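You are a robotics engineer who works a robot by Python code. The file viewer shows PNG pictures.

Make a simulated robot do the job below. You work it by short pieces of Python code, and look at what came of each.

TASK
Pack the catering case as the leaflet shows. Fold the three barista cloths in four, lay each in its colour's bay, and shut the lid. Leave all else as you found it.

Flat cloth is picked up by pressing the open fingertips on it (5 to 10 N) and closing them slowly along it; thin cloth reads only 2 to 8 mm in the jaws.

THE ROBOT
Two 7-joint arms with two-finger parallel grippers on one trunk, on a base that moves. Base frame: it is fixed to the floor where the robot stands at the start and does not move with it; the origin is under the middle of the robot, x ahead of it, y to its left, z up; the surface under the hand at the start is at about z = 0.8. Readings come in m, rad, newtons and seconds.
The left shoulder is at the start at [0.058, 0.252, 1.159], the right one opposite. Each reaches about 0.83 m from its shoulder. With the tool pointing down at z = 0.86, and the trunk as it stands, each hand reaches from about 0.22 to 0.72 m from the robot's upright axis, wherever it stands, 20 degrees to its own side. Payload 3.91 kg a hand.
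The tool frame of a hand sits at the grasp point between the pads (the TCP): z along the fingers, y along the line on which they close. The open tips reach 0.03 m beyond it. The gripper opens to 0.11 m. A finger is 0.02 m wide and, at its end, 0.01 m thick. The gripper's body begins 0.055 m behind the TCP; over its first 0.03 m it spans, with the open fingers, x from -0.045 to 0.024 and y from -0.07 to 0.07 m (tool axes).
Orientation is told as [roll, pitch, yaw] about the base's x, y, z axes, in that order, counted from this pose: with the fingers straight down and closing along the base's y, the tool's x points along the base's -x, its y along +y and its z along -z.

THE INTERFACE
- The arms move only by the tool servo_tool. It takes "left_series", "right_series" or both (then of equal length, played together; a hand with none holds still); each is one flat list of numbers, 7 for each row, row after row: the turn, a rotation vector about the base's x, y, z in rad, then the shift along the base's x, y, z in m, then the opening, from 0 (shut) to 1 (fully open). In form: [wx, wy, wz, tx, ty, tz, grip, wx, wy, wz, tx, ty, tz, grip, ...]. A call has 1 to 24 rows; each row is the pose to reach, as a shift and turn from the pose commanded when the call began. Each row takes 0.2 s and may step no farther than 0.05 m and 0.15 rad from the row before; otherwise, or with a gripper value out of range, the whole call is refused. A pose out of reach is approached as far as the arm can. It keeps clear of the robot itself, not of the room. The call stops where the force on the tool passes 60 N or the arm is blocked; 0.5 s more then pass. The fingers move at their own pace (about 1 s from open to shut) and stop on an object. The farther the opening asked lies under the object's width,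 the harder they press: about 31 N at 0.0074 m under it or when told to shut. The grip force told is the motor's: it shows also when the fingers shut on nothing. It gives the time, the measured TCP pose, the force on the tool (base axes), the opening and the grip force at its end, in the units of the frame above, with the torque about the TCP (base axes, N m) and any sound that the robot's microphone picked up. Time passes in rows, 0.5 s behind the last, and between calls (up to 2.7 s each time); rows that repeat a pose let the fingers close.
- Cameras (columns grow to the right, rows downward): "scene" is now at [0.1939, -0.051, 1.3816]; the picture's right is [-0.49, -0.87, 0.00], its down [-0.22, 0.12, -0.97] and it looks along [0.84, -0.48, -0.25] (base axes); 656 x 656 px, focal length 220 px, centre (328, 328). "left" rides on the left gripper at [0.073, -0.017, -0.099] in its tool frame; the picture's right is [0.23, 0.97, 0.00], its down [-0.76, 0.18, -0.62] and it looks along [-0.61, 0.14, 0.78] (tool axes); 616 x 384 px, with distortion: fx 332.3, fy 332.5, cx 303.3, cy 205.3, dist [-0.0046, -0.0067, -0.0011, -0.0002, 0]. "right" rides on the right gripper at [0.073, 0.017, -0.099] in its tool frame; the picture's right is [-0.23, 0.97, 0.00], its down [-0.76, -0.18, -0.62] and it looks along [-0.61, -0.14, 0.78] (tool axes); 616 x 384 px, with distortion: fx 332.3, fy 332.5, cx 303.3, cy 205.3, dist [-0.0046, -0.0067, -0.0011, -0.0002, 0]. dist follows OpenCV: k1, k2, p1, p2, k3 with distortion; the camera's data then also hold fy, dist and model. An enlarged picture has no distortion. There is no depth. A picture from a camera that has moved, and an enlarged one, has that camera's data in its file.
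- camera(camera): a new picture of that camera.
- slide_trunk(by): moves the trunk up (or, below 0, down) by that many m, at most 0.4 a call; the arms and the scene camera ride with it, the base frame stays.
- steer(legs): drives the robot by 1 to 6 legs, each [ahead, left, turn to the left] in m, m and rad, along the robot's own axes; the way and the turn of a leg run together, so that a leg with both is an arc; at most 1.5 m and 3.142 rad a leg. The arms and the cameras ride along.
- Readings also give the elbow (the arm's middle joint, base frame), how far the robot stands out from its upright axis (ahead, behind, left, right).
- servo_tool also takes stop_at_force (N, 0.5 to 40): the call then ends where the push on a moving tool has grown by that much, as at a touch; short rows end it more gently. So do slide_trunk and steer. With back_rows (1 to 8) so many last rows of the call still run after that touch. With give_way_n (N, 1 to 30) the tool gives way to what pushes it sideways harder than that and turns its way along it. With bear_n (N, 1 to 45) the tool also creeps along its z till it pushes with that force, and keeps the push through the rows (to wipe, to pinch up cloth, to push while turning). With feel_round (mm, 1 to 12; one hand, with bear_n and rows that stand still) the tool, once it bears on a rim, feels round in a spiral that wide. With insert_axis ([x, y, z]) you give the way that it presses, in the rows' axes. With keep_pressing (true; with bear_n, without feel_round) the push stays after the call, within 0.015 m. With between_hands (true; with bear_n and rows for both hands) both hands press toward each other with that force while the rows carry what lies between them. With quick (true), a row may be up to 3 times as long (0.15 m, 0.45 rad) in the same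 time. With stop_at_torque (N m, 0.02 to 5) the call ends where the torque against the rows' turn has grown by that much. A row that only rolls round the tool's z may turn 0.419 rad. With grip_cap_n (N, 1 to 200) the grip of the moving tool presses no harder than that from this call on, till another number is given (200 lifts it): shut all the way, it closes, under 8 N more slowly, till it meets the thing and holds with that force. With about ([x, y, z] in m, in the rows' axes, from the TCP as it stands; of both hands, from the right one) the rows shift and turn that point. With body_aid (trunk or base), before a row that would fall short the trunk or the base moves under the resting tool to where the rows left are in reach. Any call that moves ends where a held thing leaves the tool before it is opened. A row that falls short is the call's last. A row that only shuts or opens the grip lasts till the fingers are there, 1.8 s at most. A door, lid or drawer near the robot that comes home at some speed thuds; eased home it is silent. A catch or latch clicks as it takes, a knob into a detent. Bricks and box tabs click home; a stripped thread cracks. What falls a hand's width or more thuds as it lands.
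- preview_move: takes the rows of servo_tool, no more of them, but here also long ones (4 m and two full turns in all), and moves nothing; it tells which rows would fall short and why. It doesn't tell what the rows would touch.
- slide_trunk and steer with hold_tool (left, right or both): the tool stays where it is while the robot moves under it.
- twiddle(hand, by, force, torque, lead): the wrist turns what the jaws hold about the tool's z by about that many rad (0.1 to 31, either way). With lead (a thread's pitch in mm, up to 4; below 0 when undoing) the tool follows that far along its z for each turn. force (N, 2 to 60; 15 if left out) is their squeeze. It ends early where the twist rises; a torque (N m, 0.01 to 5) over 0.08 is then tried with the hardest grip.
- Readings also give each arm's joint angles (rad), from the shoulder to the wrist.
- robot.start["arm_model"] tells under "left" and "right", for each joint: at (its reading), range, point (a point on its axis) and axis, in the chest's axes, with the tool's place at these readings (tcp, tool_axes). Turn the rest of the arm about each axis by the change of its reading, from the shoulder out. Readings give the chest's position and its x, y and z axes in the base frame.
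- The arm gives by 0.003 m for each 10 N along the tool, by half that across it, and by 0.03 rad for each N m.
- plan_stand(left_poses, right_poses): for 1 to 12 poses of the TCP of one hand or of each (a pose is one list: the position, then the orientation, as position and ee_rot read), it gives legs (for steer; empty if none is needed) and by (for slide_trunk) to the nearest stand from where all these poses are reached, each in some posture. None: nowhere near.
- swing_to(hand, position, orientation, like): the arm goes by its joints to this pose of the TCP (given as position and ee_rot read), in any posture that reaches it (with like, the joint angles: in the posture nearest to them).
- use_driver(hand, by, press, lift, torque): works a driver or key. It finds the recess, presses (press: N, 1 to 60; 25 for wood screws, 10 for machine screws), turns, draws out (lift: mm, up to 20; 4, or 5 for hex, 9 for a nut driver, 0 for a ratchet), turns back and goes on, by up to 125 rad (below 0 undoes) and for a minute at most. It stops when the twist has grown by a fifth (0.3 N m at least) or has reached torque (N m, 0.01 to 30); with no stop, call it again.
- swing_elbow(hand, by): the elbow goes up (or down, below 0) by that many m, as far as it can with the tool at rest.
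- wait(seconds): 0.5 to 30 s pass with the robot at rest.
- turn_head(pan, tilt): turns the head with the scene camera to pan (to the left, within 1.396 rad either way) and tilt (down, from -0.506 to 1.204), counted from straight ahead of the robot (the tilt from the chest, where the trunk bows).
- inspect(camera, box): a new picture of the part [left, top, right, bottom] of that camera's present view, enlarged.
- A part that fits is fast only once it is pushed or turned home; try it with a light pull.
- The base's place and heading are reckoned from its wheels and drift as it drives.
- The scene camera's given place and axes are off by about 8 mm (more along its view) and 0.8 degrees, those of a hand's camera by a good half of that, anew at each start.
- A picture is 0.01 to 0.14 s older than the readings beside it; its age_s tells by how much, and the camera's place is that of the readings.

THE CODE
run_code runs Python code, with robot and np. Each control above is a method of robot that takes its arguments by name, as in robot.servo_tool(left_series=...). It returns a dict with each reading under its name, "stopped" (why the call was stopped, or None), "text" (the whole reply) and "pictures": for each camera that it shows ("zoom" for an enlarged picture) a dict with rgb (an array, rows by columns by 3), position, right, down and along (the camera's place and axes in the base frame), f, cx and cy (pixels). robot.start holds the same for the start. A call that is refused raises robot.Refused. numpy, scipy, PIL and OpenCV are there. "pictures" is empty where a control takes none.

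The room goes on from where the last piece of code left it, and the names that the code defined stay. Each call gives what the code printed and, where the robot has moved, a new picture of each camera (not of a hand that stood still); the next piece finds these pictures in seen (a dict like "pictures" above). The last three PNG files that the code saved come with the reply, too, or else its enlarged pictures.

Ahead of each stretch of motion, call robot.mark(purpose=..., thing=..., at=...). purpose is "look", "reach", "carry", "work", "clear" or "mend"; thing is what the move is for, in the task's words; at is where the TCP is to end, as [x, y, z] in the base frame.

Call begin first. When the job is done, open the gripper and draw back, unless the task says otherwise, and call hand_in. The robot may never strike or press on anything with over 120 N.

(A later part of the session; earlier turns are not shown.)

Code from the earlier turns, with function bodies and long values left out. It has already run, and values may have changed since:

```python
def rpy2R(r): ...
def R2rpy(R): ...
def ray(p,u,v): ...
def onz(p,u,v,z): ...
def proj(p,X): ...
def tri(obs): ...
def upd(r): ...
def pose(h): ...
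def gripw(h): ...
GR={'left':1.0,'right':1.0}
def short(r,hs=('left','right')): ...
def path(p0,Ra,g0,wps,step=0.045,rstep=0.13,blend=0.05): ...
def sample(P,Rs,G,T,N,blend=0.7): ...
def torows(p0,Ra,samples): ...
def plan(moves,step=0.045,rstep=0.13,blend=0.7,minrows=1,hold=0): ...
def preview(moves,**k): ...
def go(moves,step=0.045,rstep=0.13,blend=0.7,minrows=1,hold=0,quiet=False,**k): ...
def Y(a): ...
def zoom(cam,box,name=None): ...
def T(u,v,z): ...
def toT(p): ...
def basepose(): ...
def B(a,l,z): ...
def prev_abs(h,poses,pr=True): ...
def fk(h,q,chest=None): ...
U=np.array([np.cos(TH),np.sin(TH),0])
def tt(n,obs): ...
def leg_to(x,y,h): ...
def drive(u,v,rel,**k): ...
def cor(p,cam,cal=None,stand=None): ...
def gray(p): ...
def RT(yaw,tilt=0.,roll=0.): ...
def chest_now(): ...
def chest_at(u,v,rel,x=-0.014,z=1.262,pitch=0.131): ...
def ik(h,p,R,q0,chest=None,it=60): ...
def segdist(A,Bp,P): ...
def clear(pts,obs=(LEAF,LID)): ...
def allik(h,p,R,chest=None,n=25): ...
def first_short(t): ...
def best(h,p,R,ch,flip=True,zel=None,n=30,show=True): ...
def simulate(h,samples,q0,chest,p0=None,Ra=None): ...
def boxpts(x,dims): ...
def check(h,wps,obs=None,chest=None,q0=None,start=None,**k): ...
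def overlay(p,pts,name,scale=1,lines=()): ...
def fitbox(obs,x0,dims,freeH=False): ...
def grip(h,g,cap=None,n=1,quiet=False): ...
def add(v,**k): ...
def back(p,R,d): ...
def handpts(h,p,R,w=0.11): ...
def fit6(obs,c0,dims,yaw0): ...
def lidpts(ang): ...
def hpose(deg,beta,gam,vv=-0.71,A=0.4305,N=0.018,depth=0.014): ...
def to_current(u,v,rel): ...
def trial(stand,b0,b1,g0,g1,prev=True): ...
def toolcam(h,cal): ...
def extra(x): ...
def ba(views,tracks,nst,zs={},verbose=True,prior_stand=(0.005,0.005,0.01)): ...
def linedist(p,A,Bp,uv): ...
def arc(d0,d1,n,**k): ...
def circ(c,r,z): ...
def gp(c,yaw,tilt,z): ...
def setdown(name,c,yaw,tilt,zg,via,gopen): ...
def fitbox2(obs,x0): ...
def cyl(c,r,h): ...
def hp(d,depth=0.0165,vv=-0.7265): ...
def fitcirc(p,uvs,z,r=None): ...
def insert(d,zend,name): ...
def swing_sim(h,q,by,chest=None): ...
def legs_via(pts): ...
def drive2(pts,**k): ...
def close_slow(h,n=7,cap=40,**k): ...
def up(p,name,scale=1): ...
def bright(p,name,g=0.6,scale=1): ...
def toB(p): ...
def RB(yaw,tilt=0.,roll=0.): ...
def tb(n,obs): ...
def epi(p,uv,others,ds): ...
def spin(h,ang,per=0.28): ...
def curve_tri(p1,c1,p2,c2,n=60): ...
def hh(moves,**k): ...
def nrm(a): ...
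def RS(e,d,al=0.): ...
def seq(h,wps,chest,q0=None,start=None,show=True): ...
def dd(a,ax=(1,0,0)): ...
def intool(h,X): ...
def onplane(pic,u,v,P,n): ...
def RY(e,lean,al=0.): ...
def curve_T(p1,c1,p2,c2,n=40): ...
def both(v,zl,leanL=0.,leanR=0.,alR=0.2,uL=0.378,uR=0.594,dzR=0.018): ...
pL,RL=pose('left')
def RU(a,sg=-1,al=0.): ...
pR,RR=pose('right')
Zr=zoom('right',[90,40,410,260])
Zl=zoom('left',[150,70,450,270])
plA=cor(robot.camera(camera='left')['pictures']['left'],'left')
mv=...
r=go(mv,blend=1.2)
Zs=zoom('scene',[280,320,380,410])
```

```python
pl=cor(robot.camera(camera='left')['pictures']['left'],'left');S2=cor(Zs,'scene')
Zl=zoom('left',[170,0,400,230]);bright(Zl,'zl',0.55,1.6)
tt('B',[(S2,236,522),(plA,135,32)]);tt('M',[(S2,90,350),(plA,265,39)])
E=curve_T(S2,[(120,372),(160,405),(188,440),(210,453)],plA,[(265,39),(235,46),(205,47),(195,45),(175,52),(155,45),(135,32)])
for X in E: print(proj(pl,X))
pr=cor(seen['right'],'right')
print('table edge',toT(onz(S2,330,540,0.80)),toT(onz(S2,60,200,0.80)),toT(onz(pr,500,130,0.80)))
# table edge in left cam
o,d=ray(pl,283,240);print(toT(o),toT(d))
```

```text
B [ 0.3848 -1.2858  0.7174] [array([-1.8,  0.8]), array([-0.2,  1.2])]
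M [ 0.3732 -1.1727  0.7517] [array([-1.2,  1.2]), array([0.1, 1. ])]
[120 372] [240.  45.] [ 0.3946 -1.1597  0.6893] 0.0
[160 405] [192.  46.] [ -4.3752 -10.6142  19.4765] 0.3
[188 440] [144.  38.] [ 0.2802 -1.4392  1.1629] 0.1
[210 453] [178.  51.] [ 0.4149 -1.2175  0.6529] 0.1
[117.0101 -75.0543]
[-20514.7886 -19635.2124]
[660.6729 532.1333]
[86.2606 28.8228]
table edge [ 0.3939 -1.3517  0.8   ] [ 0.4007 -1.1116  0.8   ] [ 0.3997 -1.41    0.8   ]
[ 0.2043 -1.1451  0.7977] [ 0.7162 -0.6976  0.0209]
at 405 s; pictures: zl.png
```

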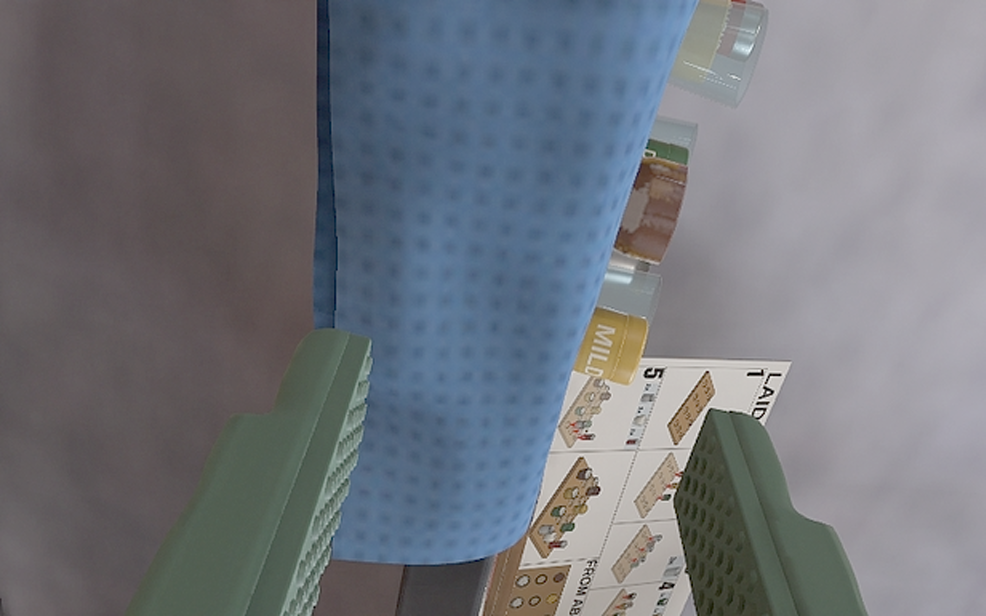

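```python
L2=cor(Zl,'left')
print('top layer');E=curve_T(L2,np.array([(331,5),(333,150),(337,250),(337,325)])/1.6,plA,[(265,39),(235,46),(205,47),(195,45),(175,52),(155,45),(135,32)])
print('with scene');E=curve_T(L2,np.array([(331,5),(333,150),(337,250),(337,325)])/1.6,S2,[(90,350),(120,372),(160,405),(188,440),(210,453),(236,522)])
for a,b in [(318,5),(316,150),(315,325)]:
    print([np.round(toT(onplane(L2,a/1.6,b/1.6,T(uu,0,0),U)),3) for uu in (0.37,0.38,0.39)])
print('table underside',toT(onplane(L2,400/1.6,590/1.6,T(0.398,0,0),U)),toT(onplane(L2,485/1.6,590/1.6,T(0.398,0,0),U)))
```

```text
top layer
[207.   3.] [261.  40.] [ 0.3743 -1.1751  0.7483] 0.8
[208.  94.] [239.  45.] [ 0.3804 -1.2001  0.7491] 0.7
[211. 156.] [222.  46.] [ 0.3822 -1.2199  0.7512] 0.0
[211. 203.] [207.  47.] [ 0.3832 -1.2368  0.7526] 0.6
with scene
[207.   3.] [ 98. 356.] [ 0.3765 -1.1755  0.7477] 0.7
[208.  94.] [131. 381.] [ 0.3816 -1.2004  0.7488] 0.0
[211. 156.] [158. 404.] [ 0.3849 -1.2211  0.7505] 0.3
[211. 203.] [175. 424.] [ 0.3845 -1.2375  0.7522] 0.6
[array([ 0.37 , -1.175,  0.748]), array([ 0.38 , -1.177,  0.744]), array([ 0.39 , -1.178,  0.741])]
[array([ 0.37 , -1.198,  0.749]), array([ 0.38 , -1.201,  0.746]), array([ 0.39 , -1.204,  0.743])]
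[array([ 0.37 , -1.231,  0.751]), array([ 0.38 , -1.237,  0.749]), array([ 0.39 , -1.242,  0.746])]
table underside [ 0.398  -1.3219  0.7747] [ 0.398  -1.3138  0.7987]
at 405 s; pictures: none, as the robot has not moved
```

```python
Rh=RU(1.57)
vg=-1.226
wl=[(T(0.335,vg,0.782),Rh,0.78),(T(0.380,vg,0.782),Rh,0.78)]
seq('left',wl,chest_now());preview({'left':wl})
robot.mark(purpose='reach',thing='blue barista cloth',at=list(map(float,wl[-1][0])))
r=go({'left':[(T(0.32,vg,0.782),Rh,0.78)]},minrows=3,quiet=True)
r=go({'left':wl[1:]},step=0.015)
print(toT(pose('left')[0]))
Zs=zoom('scene',[280,330,360,410]);bright(Zs,'zs',0.7)
```

```text
l [ 0.335 -1.226  0.782] err 0.000 mg 0.40 [ 1.    0.52 -2.15  1.21 -1.77 -1.03  1.38] el [-0.01 -1.21  1.05] wr [ 0.15 -1.23  0.78]
   l [ 0.38  -1.226  0.782] err 0.000 mg 0.43 [ 1.01  0.42 -2.12  1.1  -1.74 -0.98  1.42] el [ 0.02 -1.22  1.04] wr [ 0.19 -1.23  0.78]
2 rows: every row is in reach
left: p=[-0.1152 -1.2782  0.781 ] rpy=[ 1.569  0.    -1.961] F=[-0.8, 0.5, 0.1] T=[0.02, -0.01, 0.01] w=0.0862 gf=0.1 q=[1.002, 0.419, -2.114, 1.098, -1.754, -0.974, 1.422] el=[-0.4428, -1.1348, 1.0406]
t=407.4 base=[-0.4738, -1.5671, 0.503] chest=[-0.4855, -1.574, 1.2591] trunk=[-0.511, 0.003] stopped=None
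  left joints allow a turn about the tool's z of: [4.538, -1.571]
[ 0.3806 -1.2256  0.781 ]
at 407 s; pictures: scene, left, zs.png
```

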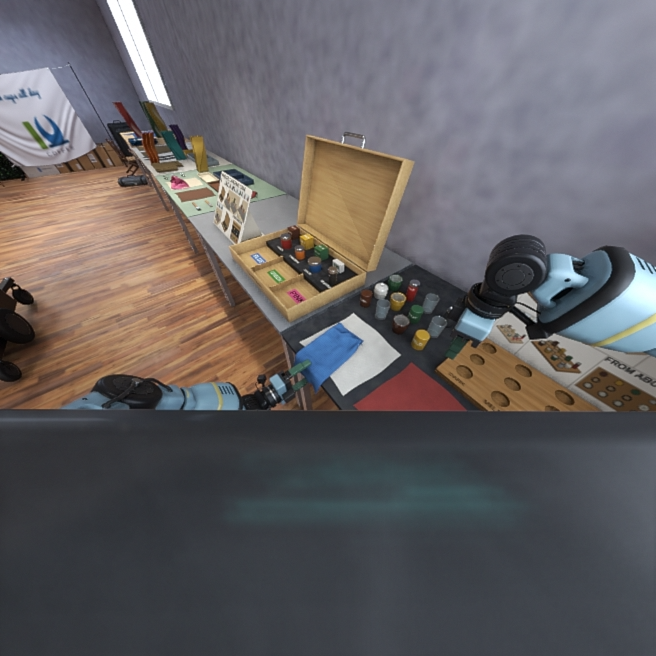

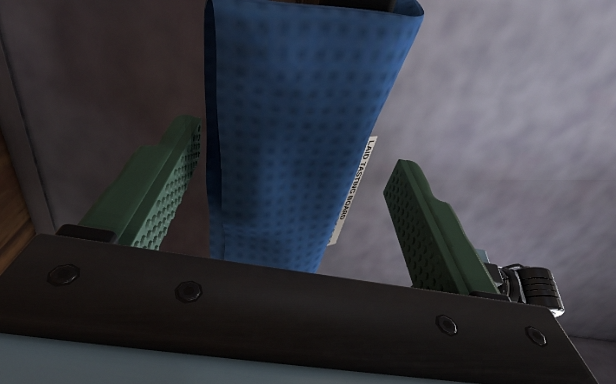

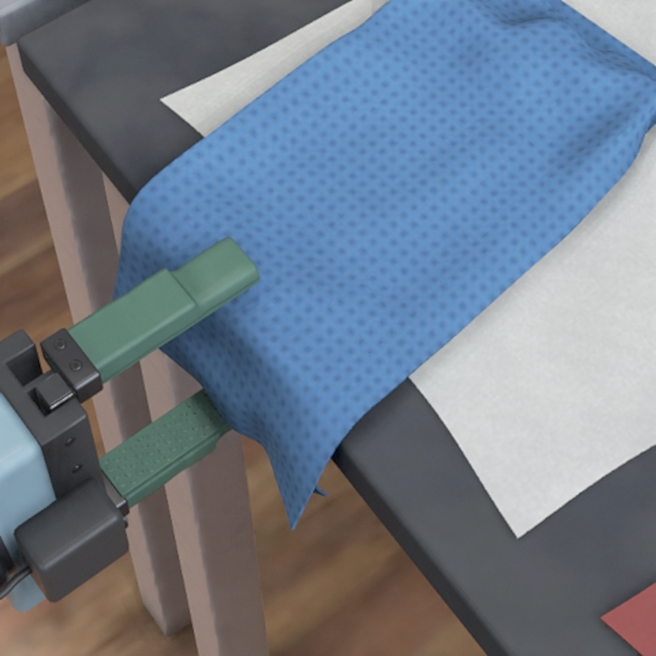

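```python
wl=[(T(0.379,vg,0.794),Rh,0.78),(T(0.362,vg,0.800),Rh,0.71),(T(0.347,vg,0.804),Rh,0.51),(T(0.342,vg,0.807),Rh,0.29)]
robot.mark(purpose='reach',thing='blue barista cloth',at=list(map(float,wl[-1][0])))
r=go({'left':wl},step=0.005,blend=0.6)
print(toT(pose('left')[0]))
Zs=zoom('scene',[275,330,355,410]);bright(Zs,'zs',0.7)
bright(robot.camera(camera='left')['pictures']['left'],'zl',0.55,1.5)
```

```text
left: p=[-0.1523 -1.2632  0.8062] rpy=[ 1.56   0.001 -1.955] F=[0.3, 0.5, 0.3] T=[-0.01, 0.01, 0.0] w=0.0318 gf=0.1 q=[1.037, 0.576, -2.11, 1.326, -1.747, -0.955, 1.321] el=[-0.4733, -1.0969, 1.0638]
t=409.9 base=[-0.4738, -1.5671, 0.503] chest=[-0.4856, -1.5739, 1.2591] trunk=[-0.511, 0.003] stopped=None
  left joints allow a turn about the tool's z of: [4.887, -1.571]
[ 0.3406 -1.2259  0.8062]
at 410 s; pictures: scene, left, zs.png, zl.png
```

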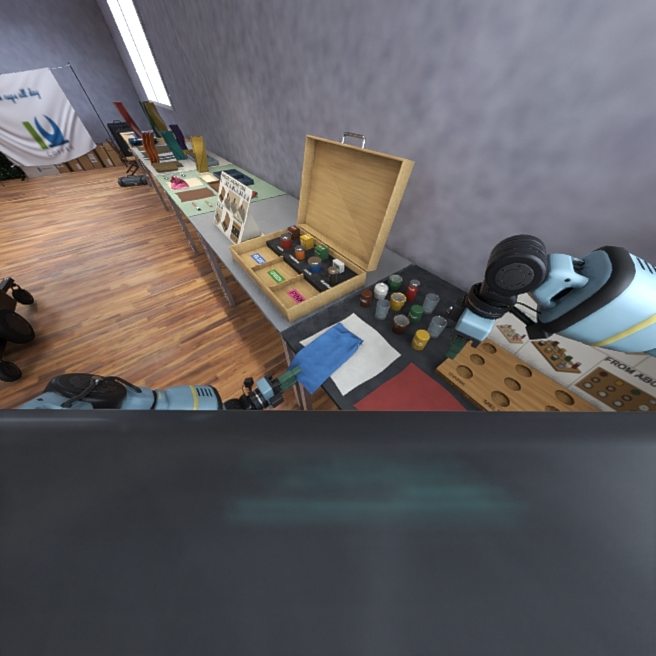

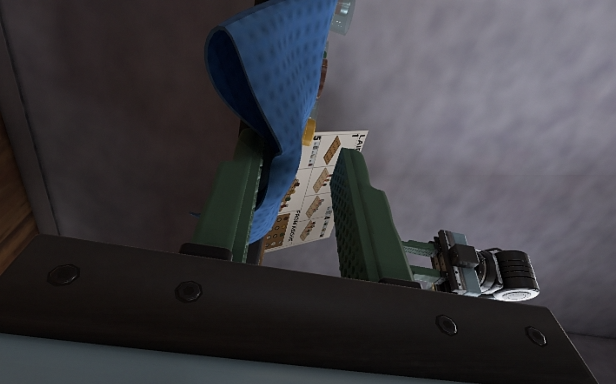

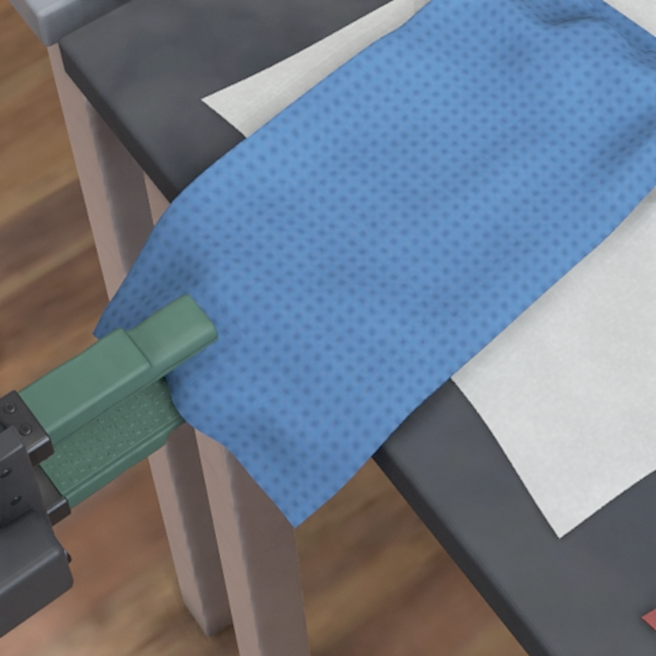

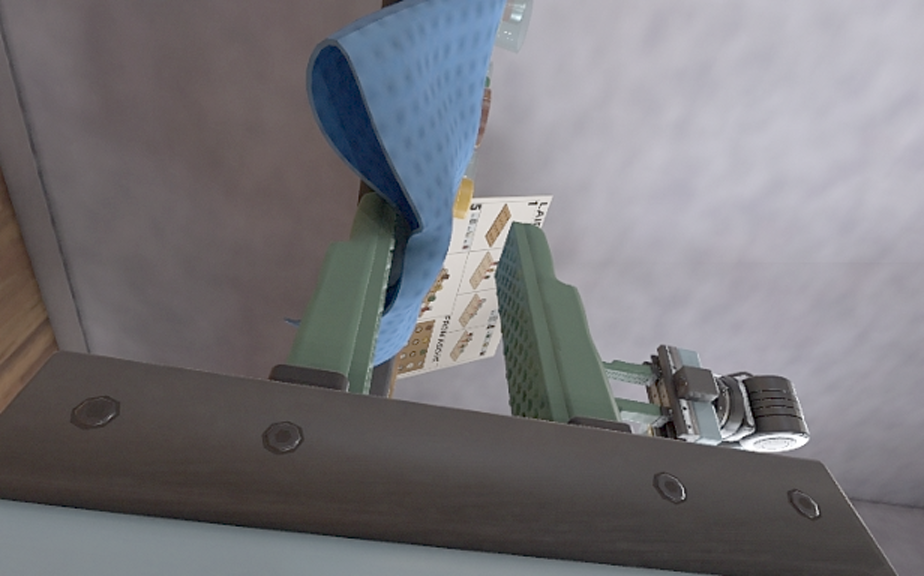

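```python
Zl=zoom('left',[215,100,335,230]);bright(Zl,'zl',0.5,1.6)
Zs2=zoom('scene',[283,362,318,397]);bright(Zs2,'zs',0.6)
S2=cor(Zs,'scene');L2=cor(Zl,'left')
print(toT(onz(S2,168,380,0.797)),toT(onz(S2,185,425,0.795)))
pL,RL=pose('left')
pl=cor(robot.camera(camera='left')['pictures']['left'],'left')
print('edge on pad side',intool('left',onplane(pl,416/1.5,232/1.5,pL+0.01*RL[:,0],RL[:,0])),intool('left',onplane(pl,390/1.5,310/1.5,pL-0.01*RL[:,0],RL[:,0])))
print('tip',proj(pl,pL+RL@[0.01,-0.016,0.03])*1.5,proj(pl,pL+RL@[0.01,0.016,0.03])*1.5)
```

```text
[ 0.3518 -1.2269  0.797 ] [ 0.3468 -1.2461  0.795 ]
edge on pad side [ 0.01   -0.0114  0.0176] [-0.01   -0.0145  0.0077]
tip [402.5437 206.8408] [510.0018 228.6545]
at 410 s; pictures: zl.png, zs.png
```

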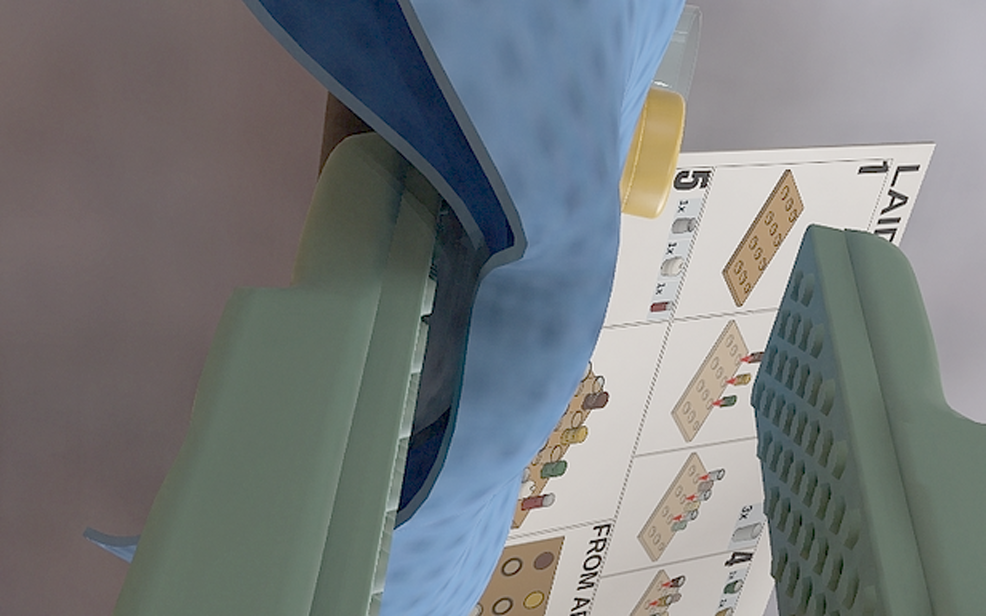

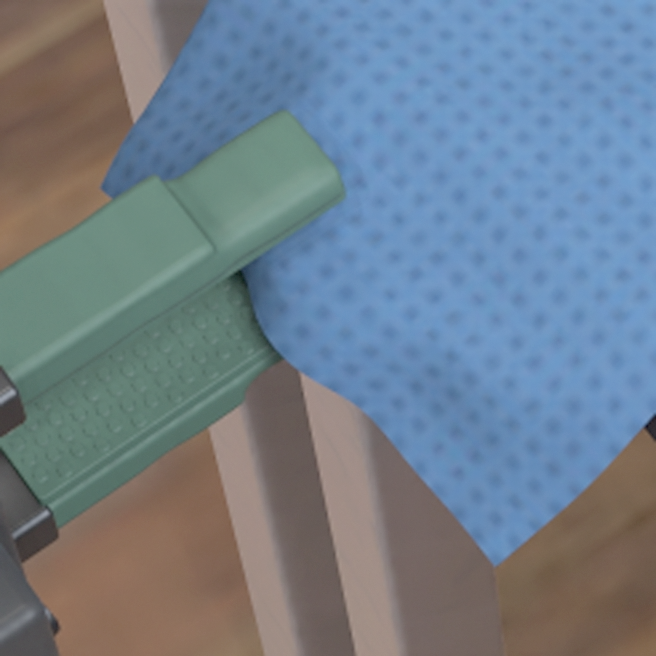

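```python
wl=[(T(0.343,vg,0.815),Rh,0.2),(T(0.355,vg,0.813),Rh,0.12)]
robot.mark(purpose='reach',thing='blue barista cloth',at=list(map(float,wl[-1][0])))
r=go({'left':wl},step=0.005,blend=0.4,quiet=True)
Zl=zoom('left',[215,100,335,230]);bright(Zl,'zl',0.5,1.6)
r=grip('left',0,cap=40)
Zl=zoom('left',[215,60,385,230]);bright(Zl,'zl2',0.5,1.6)
Zs2=zoom('scene',[278,345,338,405]);bright(Zs2,'zs',0.6)
```

```text
left: p=[-0.1385 -1.2691  0.8148] rpy=[ 1.578 -0.001 -1.966] F=[-1.0, 0.3, -0.7] T=[-0.03, -0.04, 0.0] w=0.0085 gf=28.6 q=[1.065, 0.55, -2.124, 1.323, -1.73, -0.96, 1.328] el=[-0.4594, -1.1008, 1.0687]
t=412.4 base=[-0.4738, -1.5671, 0.503] chest=[-0.4851, -1.5738, 1.2588] trunk=[-0.511, 0.003] stopped=None
  left joints allow a turn about the tool's z of: [4.887, -1.571]
at 412 s; pictures: scene, left, zl.png, zl2.png, zs.png
```

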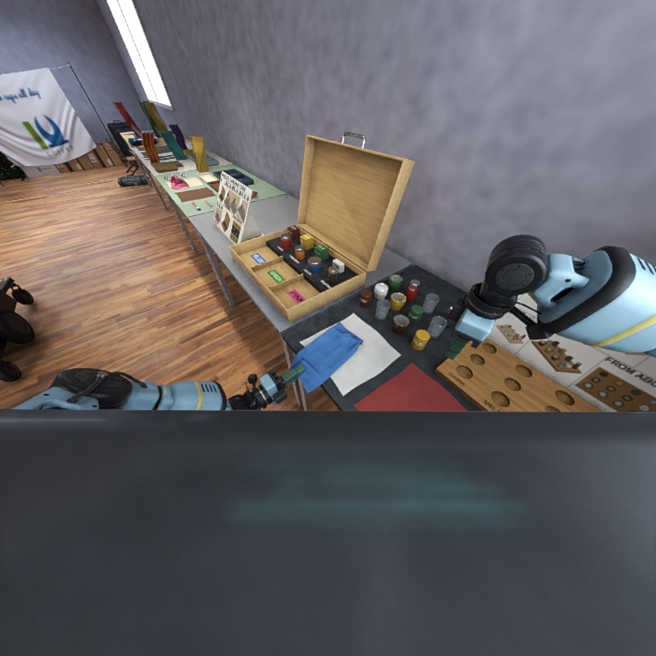

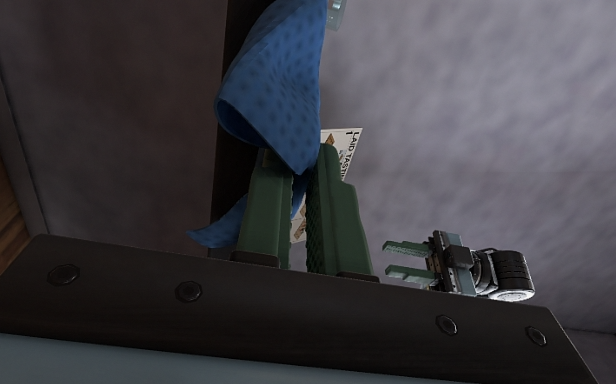

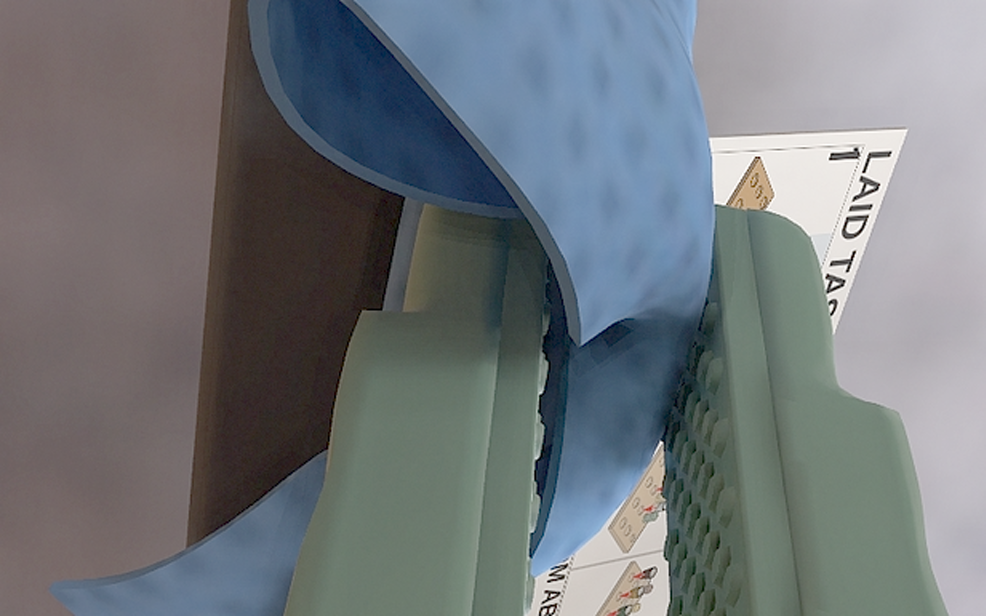

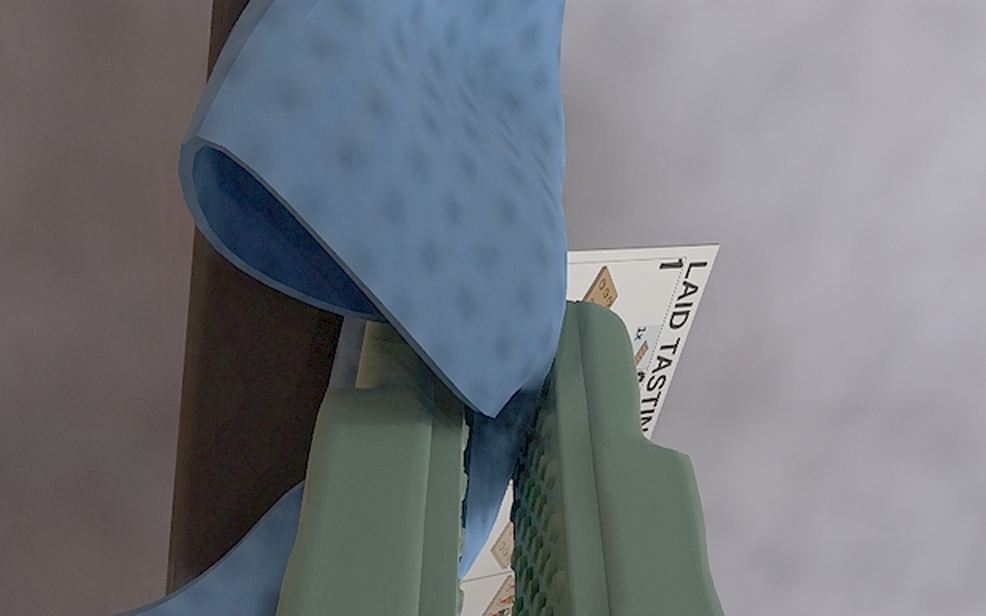

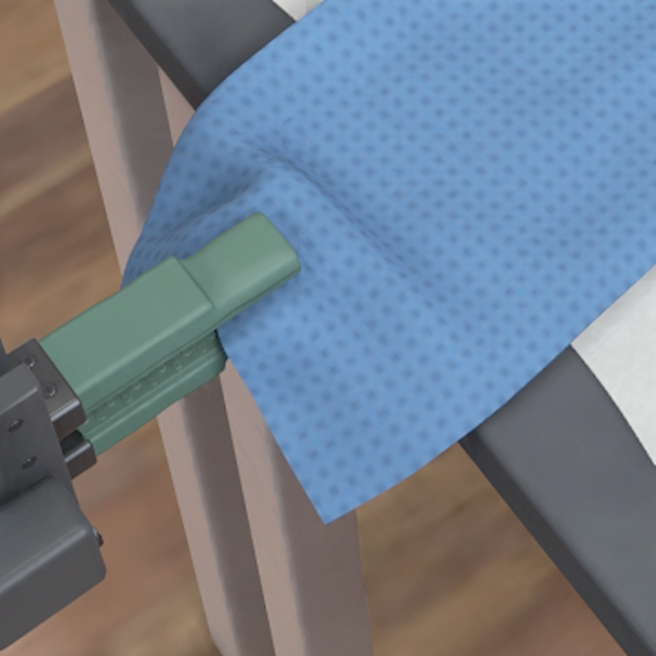

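```python
wl=[(T(0.365,vg,0.85),RU(1.35),0),(T(0.405,vg,0.91),RU(0.95),0)]
seq('left',wl,chest_now())
robot.mark(purpose='carry',thing='blue barista cloth',at=list(map(float,wl[-1][0])))
r=go({'left':wl},step=0.025,rstep=0.1)
Zs2=zoom('scene',[275,310,375,410]);bright(Zs2,'zs',0.6)
bright(robot.camera(camera='left')['pictures']['left'],'zl',0.55,1.5)
```

```text
l [ 0.365 -1.226  0.85 ] err 0.000 mg 0.45 [ 1.21  0.67 -2.09  1.62 -1.45 -0.62  1.06] el [-0.03 -1.17  1.11] wr [ 0.18 -1.23  0.89]
   l [ 0.405 -1.226  0.91 ] err 0.000 mg 0.20 [ 1.72  0.5  -2.36  1.82 -0.39 -0.42  0.49] el [ 0.05 -1.14  1.24] wr [ 0.25 -1.23  1.02]
left: p=[-0.0924 -1.2862  0.9095] rpy=[ 0.944  0.001 -1.967] F=[0.4, 0.8, 1.0] T=[0.02, -0.01, -0.06] w=0.0084 gf=28.9 q=[1.691, 0.513, -2.337, 1.817, -0.361, -0.408, 0.438] el=[-0.3962, -1.0718, 1.2346]
t=414.3 base=[-0.4738, -1.5672, 0.503] chest=[-0.4855, -1.5742, 1.2591] trunk=[-0.511, 0.003] stopped=None
  left joints allow a turn about the tool's z of: [3.84, -5.236]
at 415 s; pictures: scene, left, zs.png, zl.png
```

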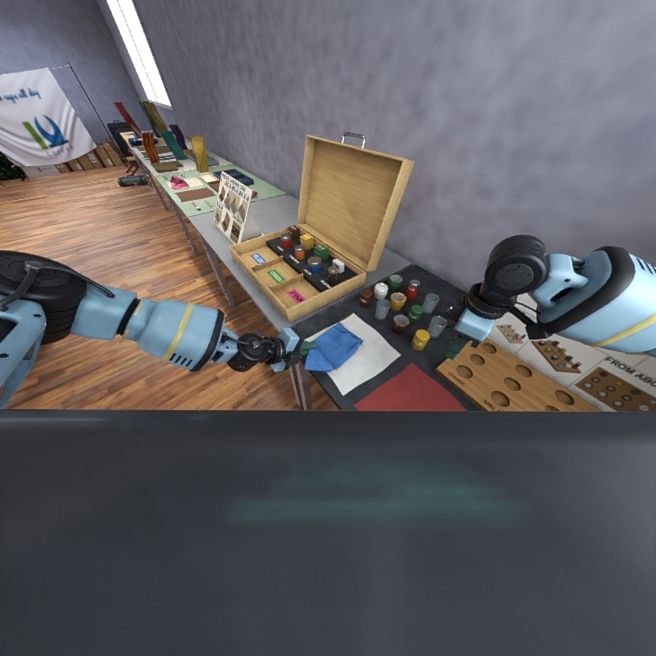

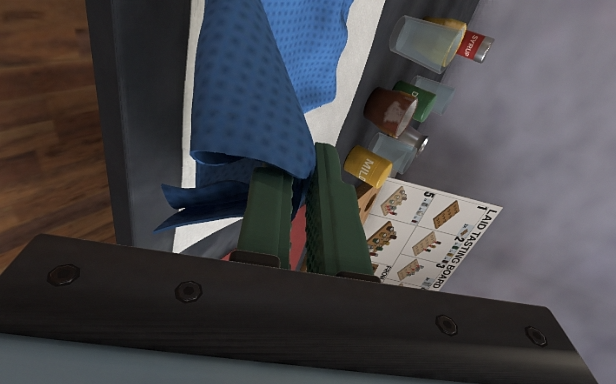

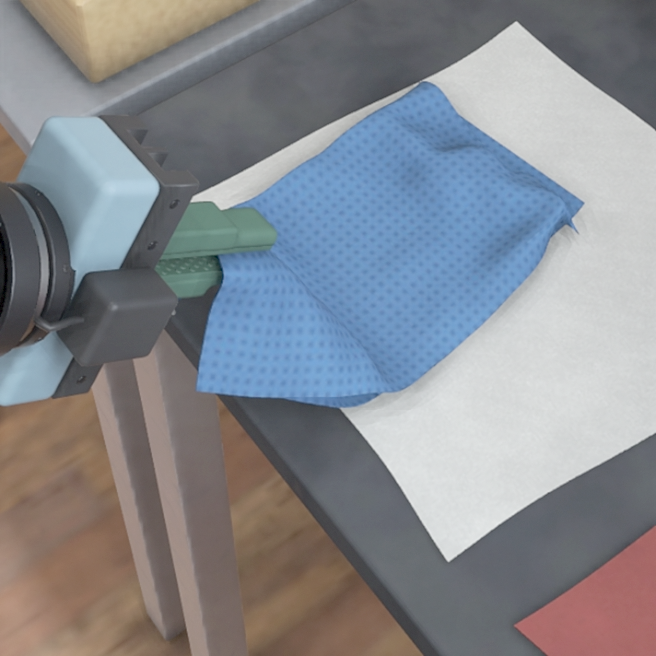

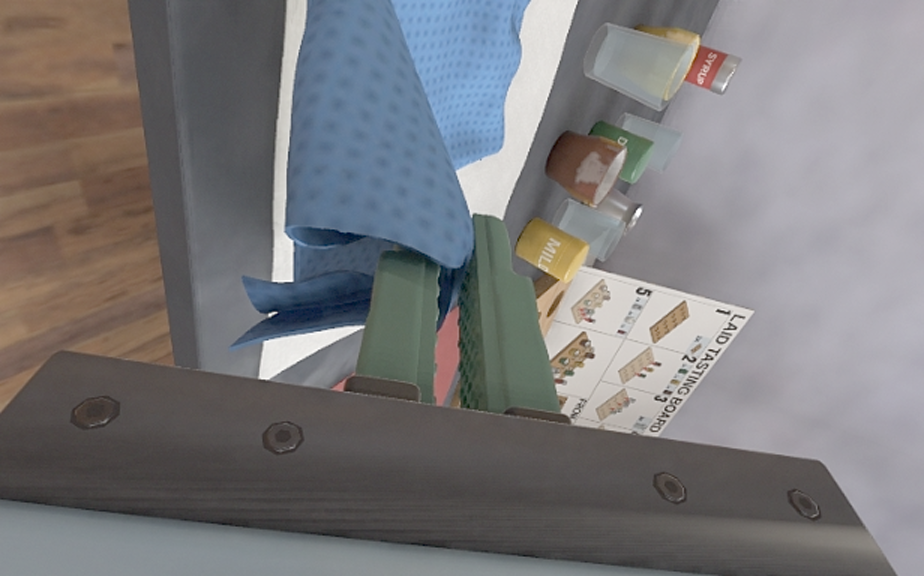

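```python
wl=[(T(0.47,vg,1.05),RU(0.35),0),(T(0.47,vg+0.03,1.17),RT(-1.9,0),0)]
res=seq('left',wl,chest_now());qe=res[-1][2]
pB=toB(wl[-1][0]);print(pB)
for st in [(0.13,-0.80,0.2),(0.13,-0.85,0.2),(0.12,-0.8,0.0),(0.13,-0.75,-0.1),(0.13,-0.9,0.35)]:
    print(st)
    seq('left',[(T(0.555,-0.59,1.16),RT(-2.6,0)),(T(0.555,-0.59,1.08),RY((-1,0,0),0)),(T(0.555,-0.47,0.96),RY((-1,0,0),0)),(T(0.555,-0.595,0.85),RY((-1,0,0),0.7,-0.1))],chest_at(*st),q0=qe)
```

```text
l [ 0.47  -1.226  1.05 ] err 0.000 mg 0.01 [ 2.16  0.15 -2.31  1.55  2.04 -0.65 -1.35] el [ 0.14 -1.21  1.38] wr [ 0.4  -1.23  1.23]
   l [ 0.47  -1.196  1.17 ] err 0.000 mg 0.30 [ 2.19  0.04 -2.13  1.08  2.26 -1.39 -1.96] el [ 0.17 -1.24  1.4 ] wr [ 0.47 -1.2   1.36]
[0.5326 0.0292 1.17  ]
(0.13, -0.8, 0.2)
   l [ 0.555 -0.59   1.16 ] err 0.000 mg 0.36 [ 2.35  0.37 -2.21  1.65  2.18 -1.22 -1.83] el [ 0.33 -0.4   1.44] wr [ 0.55 -0.59  1.35]
   l [ 0.555 -0.59   1.08 ] err 0.000 mg 0.36 [ 2.18  0.38 -2.2   1.69  2.01 -1.13 -2.28] el [ 0.35 -0.39  1.39] wr [ 0.55 -0.59  1.27]
   l [ 0.555 -0.47   0.96 ] err 0.000 mg 0.21 [ 1.99  0.57 -2.36  1.6   1.84 -0.95 -2.49] el [ 0.33 -0.34  1.32] wr [ 0.55 -0.47  1.15]
   l [ 0.555 -0.595  0.85 ] err 0.000 mg 0.01 [ 1.7  -0.18 -2.56  1.29  1.54 -1.26 -1.85] el [ 0.42 -0.56  1.23] wr [ 0.54 -0.72  0.99]
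(0.13, -0.85, 0.2)
   l [ 0.555 -0.59   1.16 ] err 0.000 mg 0.32 [ 2.36  0.47 -2.24  1.65  2.15 -1.25 -1.92] el [ 0.31 -0.42  1.43] wr [ 0.55 -0.59  1.35]
   l [ 0.555 -0.59   1.08 ] err 0.000 mg 0.32 [ 2.19  0.49 -2.23  1.69  1.99 -1.14 -2.38] el [ 0.33 -0.41  1.39] wr [ 0.55 -0.59  1.27]
   l [ 0.555 -0.47   0.96 ] err 0.000 mg 0.21 [ 1.98  0.65 -2.36  1.55  1.85 -0.98 -2.62] el [ 0.32 -0.37  1.31] wr [ 0.55 -0.47  1.15]
   l [ 0.555 -0.595  0.85 ] err 0.000 mg 0.01 [ 1.71 -0.05 -2.55  1.36  1.44 -1.24 -1.85] el [ 0.42 -0.57  1.24] wr [ 0.54 -0.72  0.99]
(0.12, -0.8, 0.0)
   l [ 0.555 -0.59   1.16 ] err 0.000 mg 0.24 [ 2.46  0.59 -2.33  1.82  2.13 -1.21 -1.72] el [ 0.35 -0.38  1.44] wr [ 0.55 -0.59  1.35]
   l [ 0.555 -0.59   1.08 ] err 0.000 mg 0.24 [ 2.28  0.61 -2.32  1.86  1.95 -1.1  -2.17] el [ 0.38 -0.37  1.4 ] wr [ 0.55 -0.59  1.27]
   l [ 0.555 -0.47   0.96 ] err 0.000 mg 0.07 [ 2.1   0.82 -2.49  1.78  1.75 -0.92 -2.37] el [ 0.36 -0.32  1.33] wr [ 0.55 -0.47  1.15]
   l [ 0.555 -0.595  0.85 ] err 0.000 mg 0.02 [ 1.73  0.04 -2.55  1.46  1.49 -1.28 -1.7 ] el [ 0.46 -0.55  1.24] wr [ 0.54 -0.72  0.99]
(0.13, -0.75, -0.1)
   l [ 0.555 -0.59   1.16 ] err 0.000 mg 0.22 [ 2.52  0.6  -2.35  1.93  2.14 -1.17 -1.55] el [ 0.39 -0.35  1.45] wr [ 0.55 -0.59  1.35]
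   l [ 0.555 -0.59   1.08 ] err 0.000 mg 0.22 [ 2.33  0.61 -2.35  1.97  1.94 -1.06 -1.98] el [ 0.42 -0.35  1.41] wr [ 0.55 -0.59  1.27]
   l [ 0.555 -0.47   0.96 ] err 0.000 mg 0.01 [ 2.17  0.86 -2.55  1.95  1.66 -0.9  -2.13] el [ 0.4  -0.28  1.34] wr [ 0.55 -0.47  1.15]
   l [ 0.555 -0.595  0.85 ] err 0.000 mg 0.01 [ 1.73  0.02 -2.55  1.51  1.56 -1.3  -1.59] el [ 0.49 -0.54  1.25] wr [ 0.54 -0.72  0.99]
(0.13, -0.9, 0.35)
   l [ 0.555 -0.59   1.16 ] err 0.000 mg 0.38 [ 2.27  0.37 -2.19  1.45  2.16 -1.3  -2.12] el [ 0.28 -0.47  1.42] wr [ 0.55 -0.59  1.35]
   l [ 0.555 -0.59   1.08 ] err 0.000 mg 0.38 [ 2.11  0.39 -2.17  1.49  2.01 -1.2  -2.59] el [ 0.29 -0.46  1.37] wr [ 0.55 -0.59  1.27]
   l [ 0.555 -0.47   0.96 ] err 0.000 mg 0.12 [ 1.87  0.51 -2.25  1.27  1.93 -1.06 -2.88] el [ 0.28 -0.43  1.29] wr [ 0.55 -0.47  1.15]
   l [ 0.555 -0.595  0.85 ] err 0.000 mg 0.02 [ 1.68 -0.1  -2.55  1.23  1.4  -1.2  -2.02] el [ 0.38 -0.6   1.23] wr [ 0.54 -0.72  0.99]
at 415 s; pictures: none, as the robot has not moved
```

```python
wl=[(T(0.47,vg,1.05),RU(0.35),0),(T(0.43,vg+0.01,1.14),RT(-1.9,0),0),(B(0.44,0.16,1.175),RB(-np.pi-0.1,0),0)]
seq('left',wl,chest_now());preview({'left':wl})
robot.mark(purpose='carry',thing='blue barista cloth',at=list(map(float,wl[-1][0])))
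r=go({'left':wl},step=0.03,rstep=0.11,blend=1.2)
Zs2=zoom('scene',[200,240,360,400]);bright(Zs2,'zs',0.7)
```

```text
l [ 0.47  -1.226  1.05 ] err 0.000 mg 0.01 [ 2.16  0.15 -2.31  1.55  2.04 -0.65 -1.35] el [ 0.14 -1.21  1.38] wr [ 0.4  -1.23  1.23]
   l [ 0.43  -1.216  1.14 ] err 0.000 mg 0.29 [ 2.24  0.15 -2.17  1.38  2.23 -1.24 -1.84] el [ 0.13 -1.22  1.41] wr [ 0.43 -1.22  1.33]
   l [ 0.31  -1.186  1.175] err 0.000 mg 0.39 [ 2.39  0.52 -2.16  1.75  2.12 -1.3  -2.26] el [ 0.01 -1.19  1.43] wr [ 0.31 -1.19  1.37]
12 rows: every row is in reach
left: p=[-0.1674 -1.2176  1.174 ] rpy=[ 0.009  0.003 -2.734] F=[0.0, 1.0, 0.2] T=[-0.04, 0.01, 0.0] w=0.0021 gf=10.1 q=[2.328, 0.553, -2.08, 1.766, 2.066, -1.339, -2.217] el=[-0.442, -1.0865, 1.4196]
t=418.8 base=[-0.4738, -1.5671, 0.503] chest=[-0.4855, -1.5744, 1.259] trunk=[-0.511, 0.003] stopped=None
  left joints allow a turn about the tool's z of: [0.873, -5.411]
at 419 s; pictures: scene, left, zs.png
```

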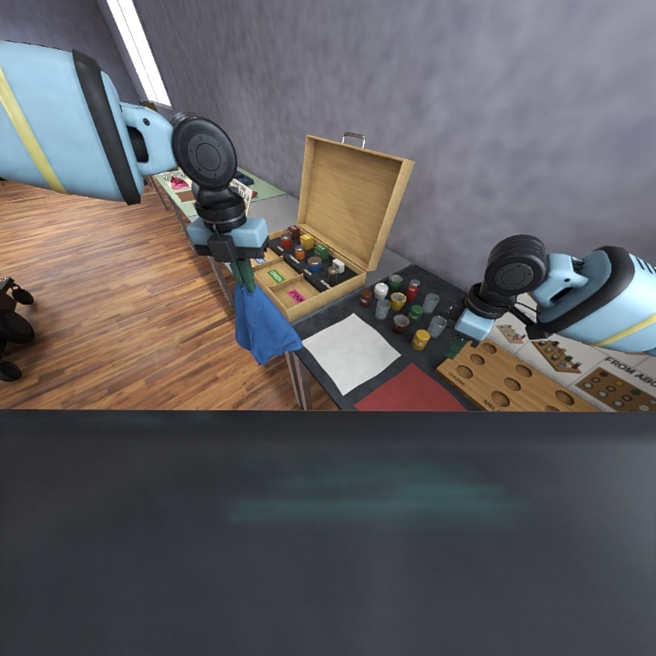

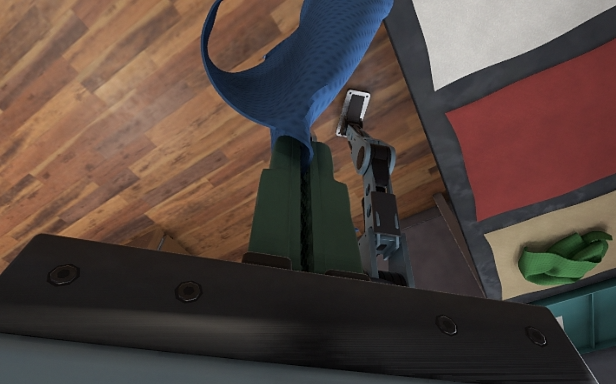

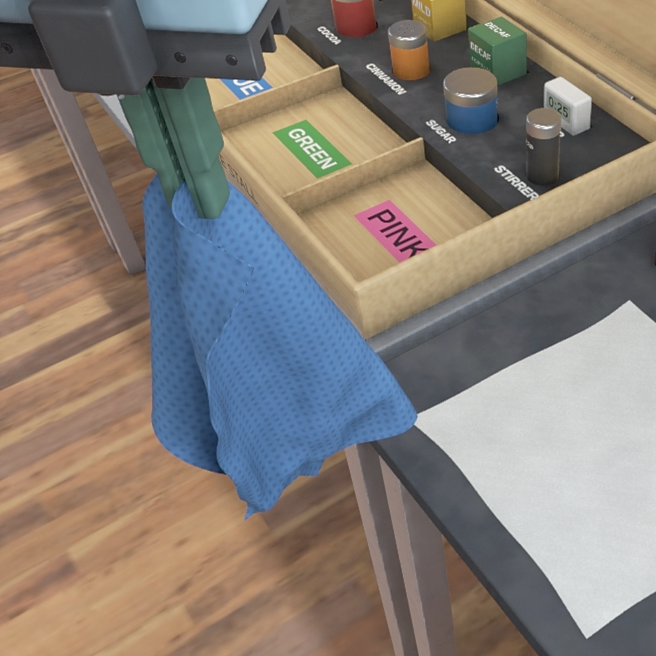

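```python
Zs=zoom('scene',[215,270,315,375]);bright(Zs,'zs',0.6)
Zl=zoom('left',[170,0,420,190]);bright(Zl,'zl',0.55,1.6)
print(toB(pose('left')[0]),toB(pose('right')[0]),toB(np.array(Zs['position'])),toB(np.array(Zl['position'])))
```

```text
[0.4369 0.1585 1.174 ] [ 0.3803 -0.2815  1.051 ] [0.0991 0.0003 1.4302] [0.5123 0.1693 1.2733]
at 423 s; pictures: zs.png, zl.png
```

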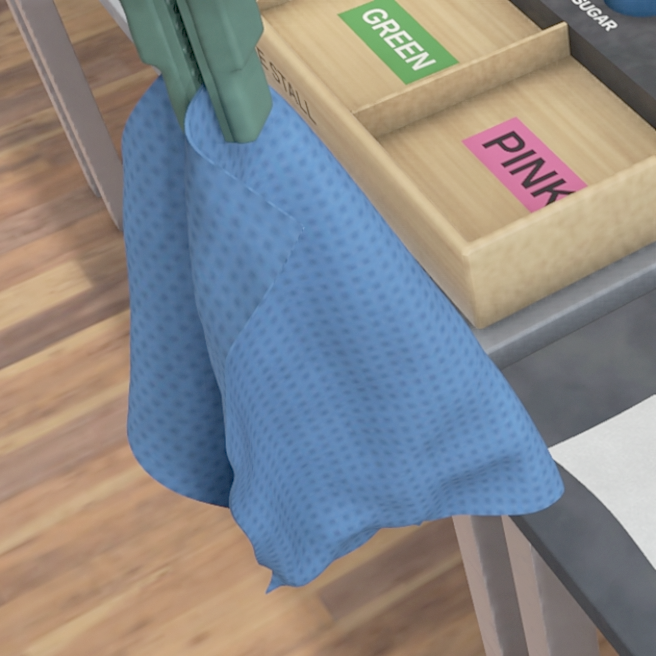

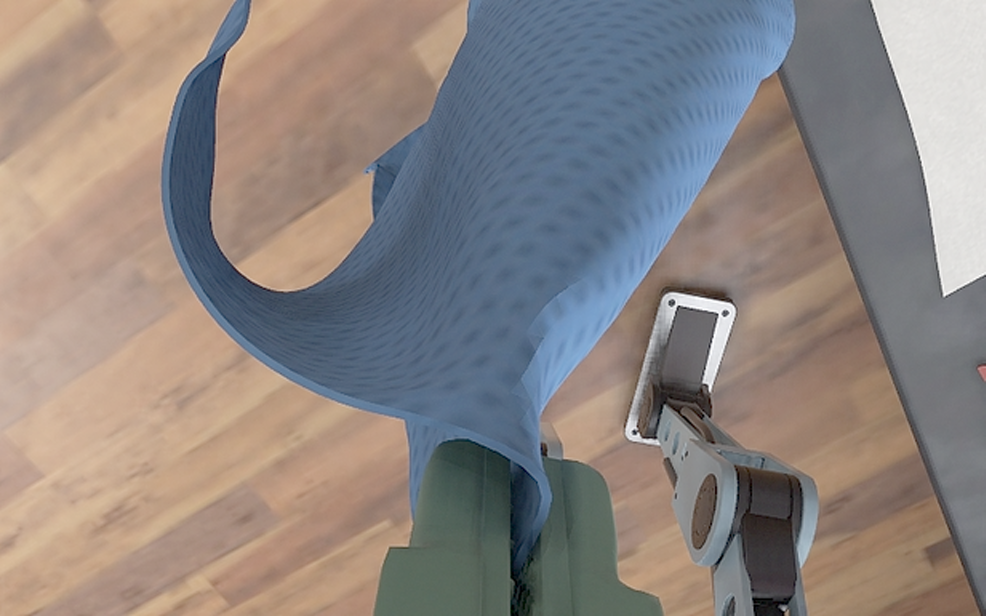

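```python
mv={'left':[(B(0.38,0.03,1.21),RB(-4.33,0),0)],
    'right':[(B(0.43,-0.24,1.03),RB(1.3,0.8),0.35),(B(0.45,-0.17,1.01),RB(1.62,1.62),0.4)]}
hh(mv);seq('left',mv['left'],chest_now());seq('right',mv['right'],chest_now());preview(mv)
```

```text
hand-hand gap, pinch distance [(0.312, 0.445), (0.308, 0.429), (0.306, 0.415), (0.305, 0.4), (0.306, 0.387), (0.307, 0.374), (0.309, 0.36), (0.307, 0.346), (0.292, 0.33), (0.278, 0.316), (0.265, 0.303), (0.253, 0.291), (0.243, 0.28), (0.234, 0.27)]
   l [ 0.374 -1.314  1.21 ] err 0.000 mg 0.02 [ 2.27  0.31 -1.8   1.75  2.09 -1.44 -2.98] el [ 0.09 -1.2   1.42] wr [ 0.37 -1.31  1.4 ]
   r [ 0.616 -1.444  1.03 ] err 0.000 mg 0.35 [ 1.01  1.15 -1.01  1.92  1.82 -0.95 -0.77] el [ 0.67 -1.86  1.17] wr [ 0.7  -1.56  1.16]
   r [ 0.574 -1.385  1.01 ] err 0.000 mg 0.32 [ 0.72  0.71 -0.75  1.38  2.55 -1.23 -1.68] el [ 0.62 -1.78  1.05] wr [ 0.73 -1.5   1.  ]
14 rows: every row is in reach
at 424 s; pictures: scene
```

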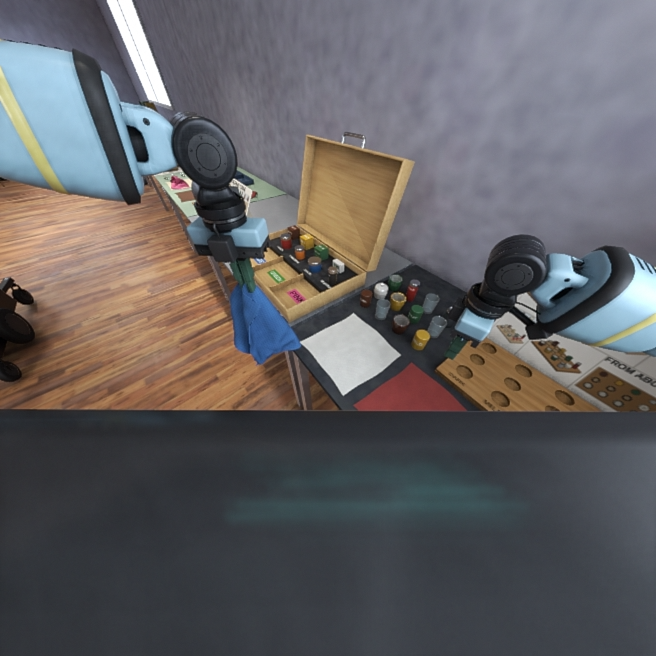

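```python
mv={'left':[(B(0.38,0.03,1.23),RB(-4.22,0),0)],
    'right':[(B(0.43,-0.245,1.045),RB(1.3,0.8),0.35),(B(0.45,-0.17,1.035),RB(1.62,1.62),0.4)]}
robot.mark(purpose='mend',thing='blue barista cloth',at=list(map(float,mv['right'][-1][0])))
r=go(mv,blend=1.5)
```

```text
left: p=[-0.1528 -1.3571  1.2307] rpy=[-0.005 -0.001  2.563] F=[-0.9, 0.5, -0.6] T=[0.02, 0.01, -0.01] w=0.0021 gf=9.6 q=[2.293, 0.297, -1.787, 1.71, 2.119, -1.478, -2.896] el=[-0.3841, -1.1504, 1.4354]
right: p=[ 0.0033 -1.4966  1.0346] rpy=[-2.994 -1.525 -1.166] F=[0.1, -0.3, -0.1] T=[0.0, -0.01, 0.03] w=0.044 gf=0.1 q=[0.73, 0.733, -0.73, 1.438, 2.539, -1.208, -1.63] el=[-0.1034, -1.8898, 1.0546]
t=427.4 base=[-0.4738, -1.5671, 0.503] chest=[-0.4857, -1.5742, 1.2592] trunk=[-0.511, 0.003] stopped=None
  left joints allow a turn about the tool's z of: [0.175, -3.491]
  right joints allow a turn about the tool's z of: [4.712, -1.571]
at 428 s; pictures: scene, right, left
```

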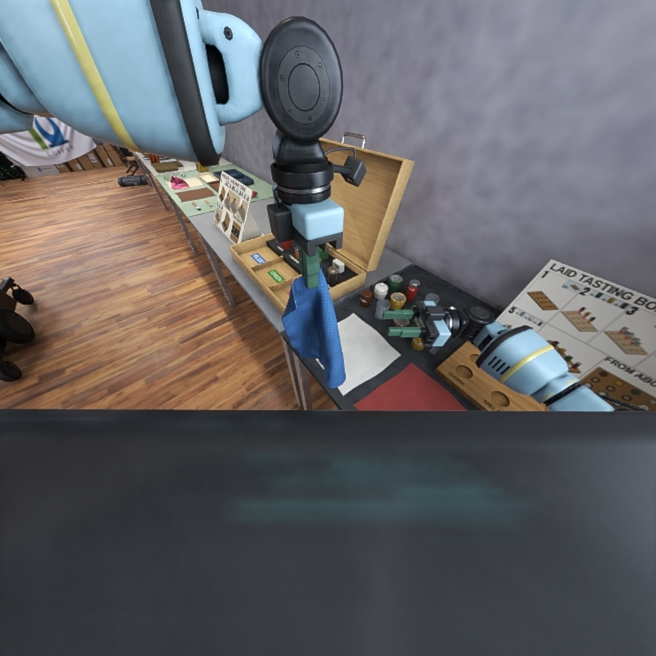

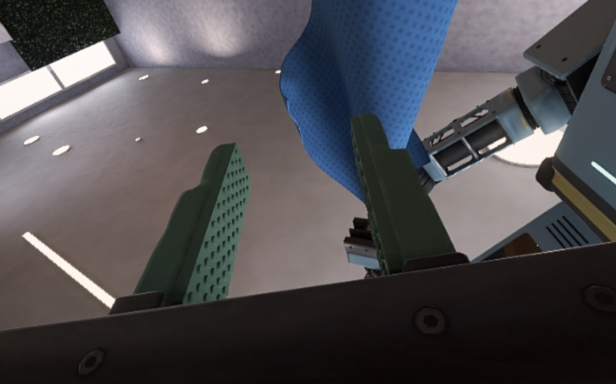

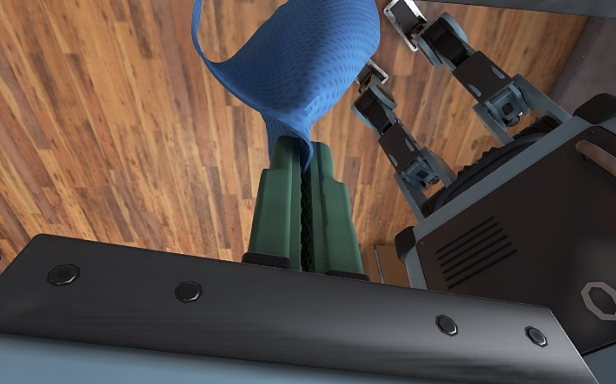

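```python
Zs=zoom('scene',[280,260,410,400]);bright(Zs,'zs',0.6)
pr=robot.camera(camera='right')['pictures']['right'];bright(pr,'zr',0.6,1.5)
pl=robot.camera(camera='left')['pictures']['left'];bright(pl,'zl',0.6,1.5)
```

```text
at 430 s; pictures: zs.png, zr.png, zl.png
```

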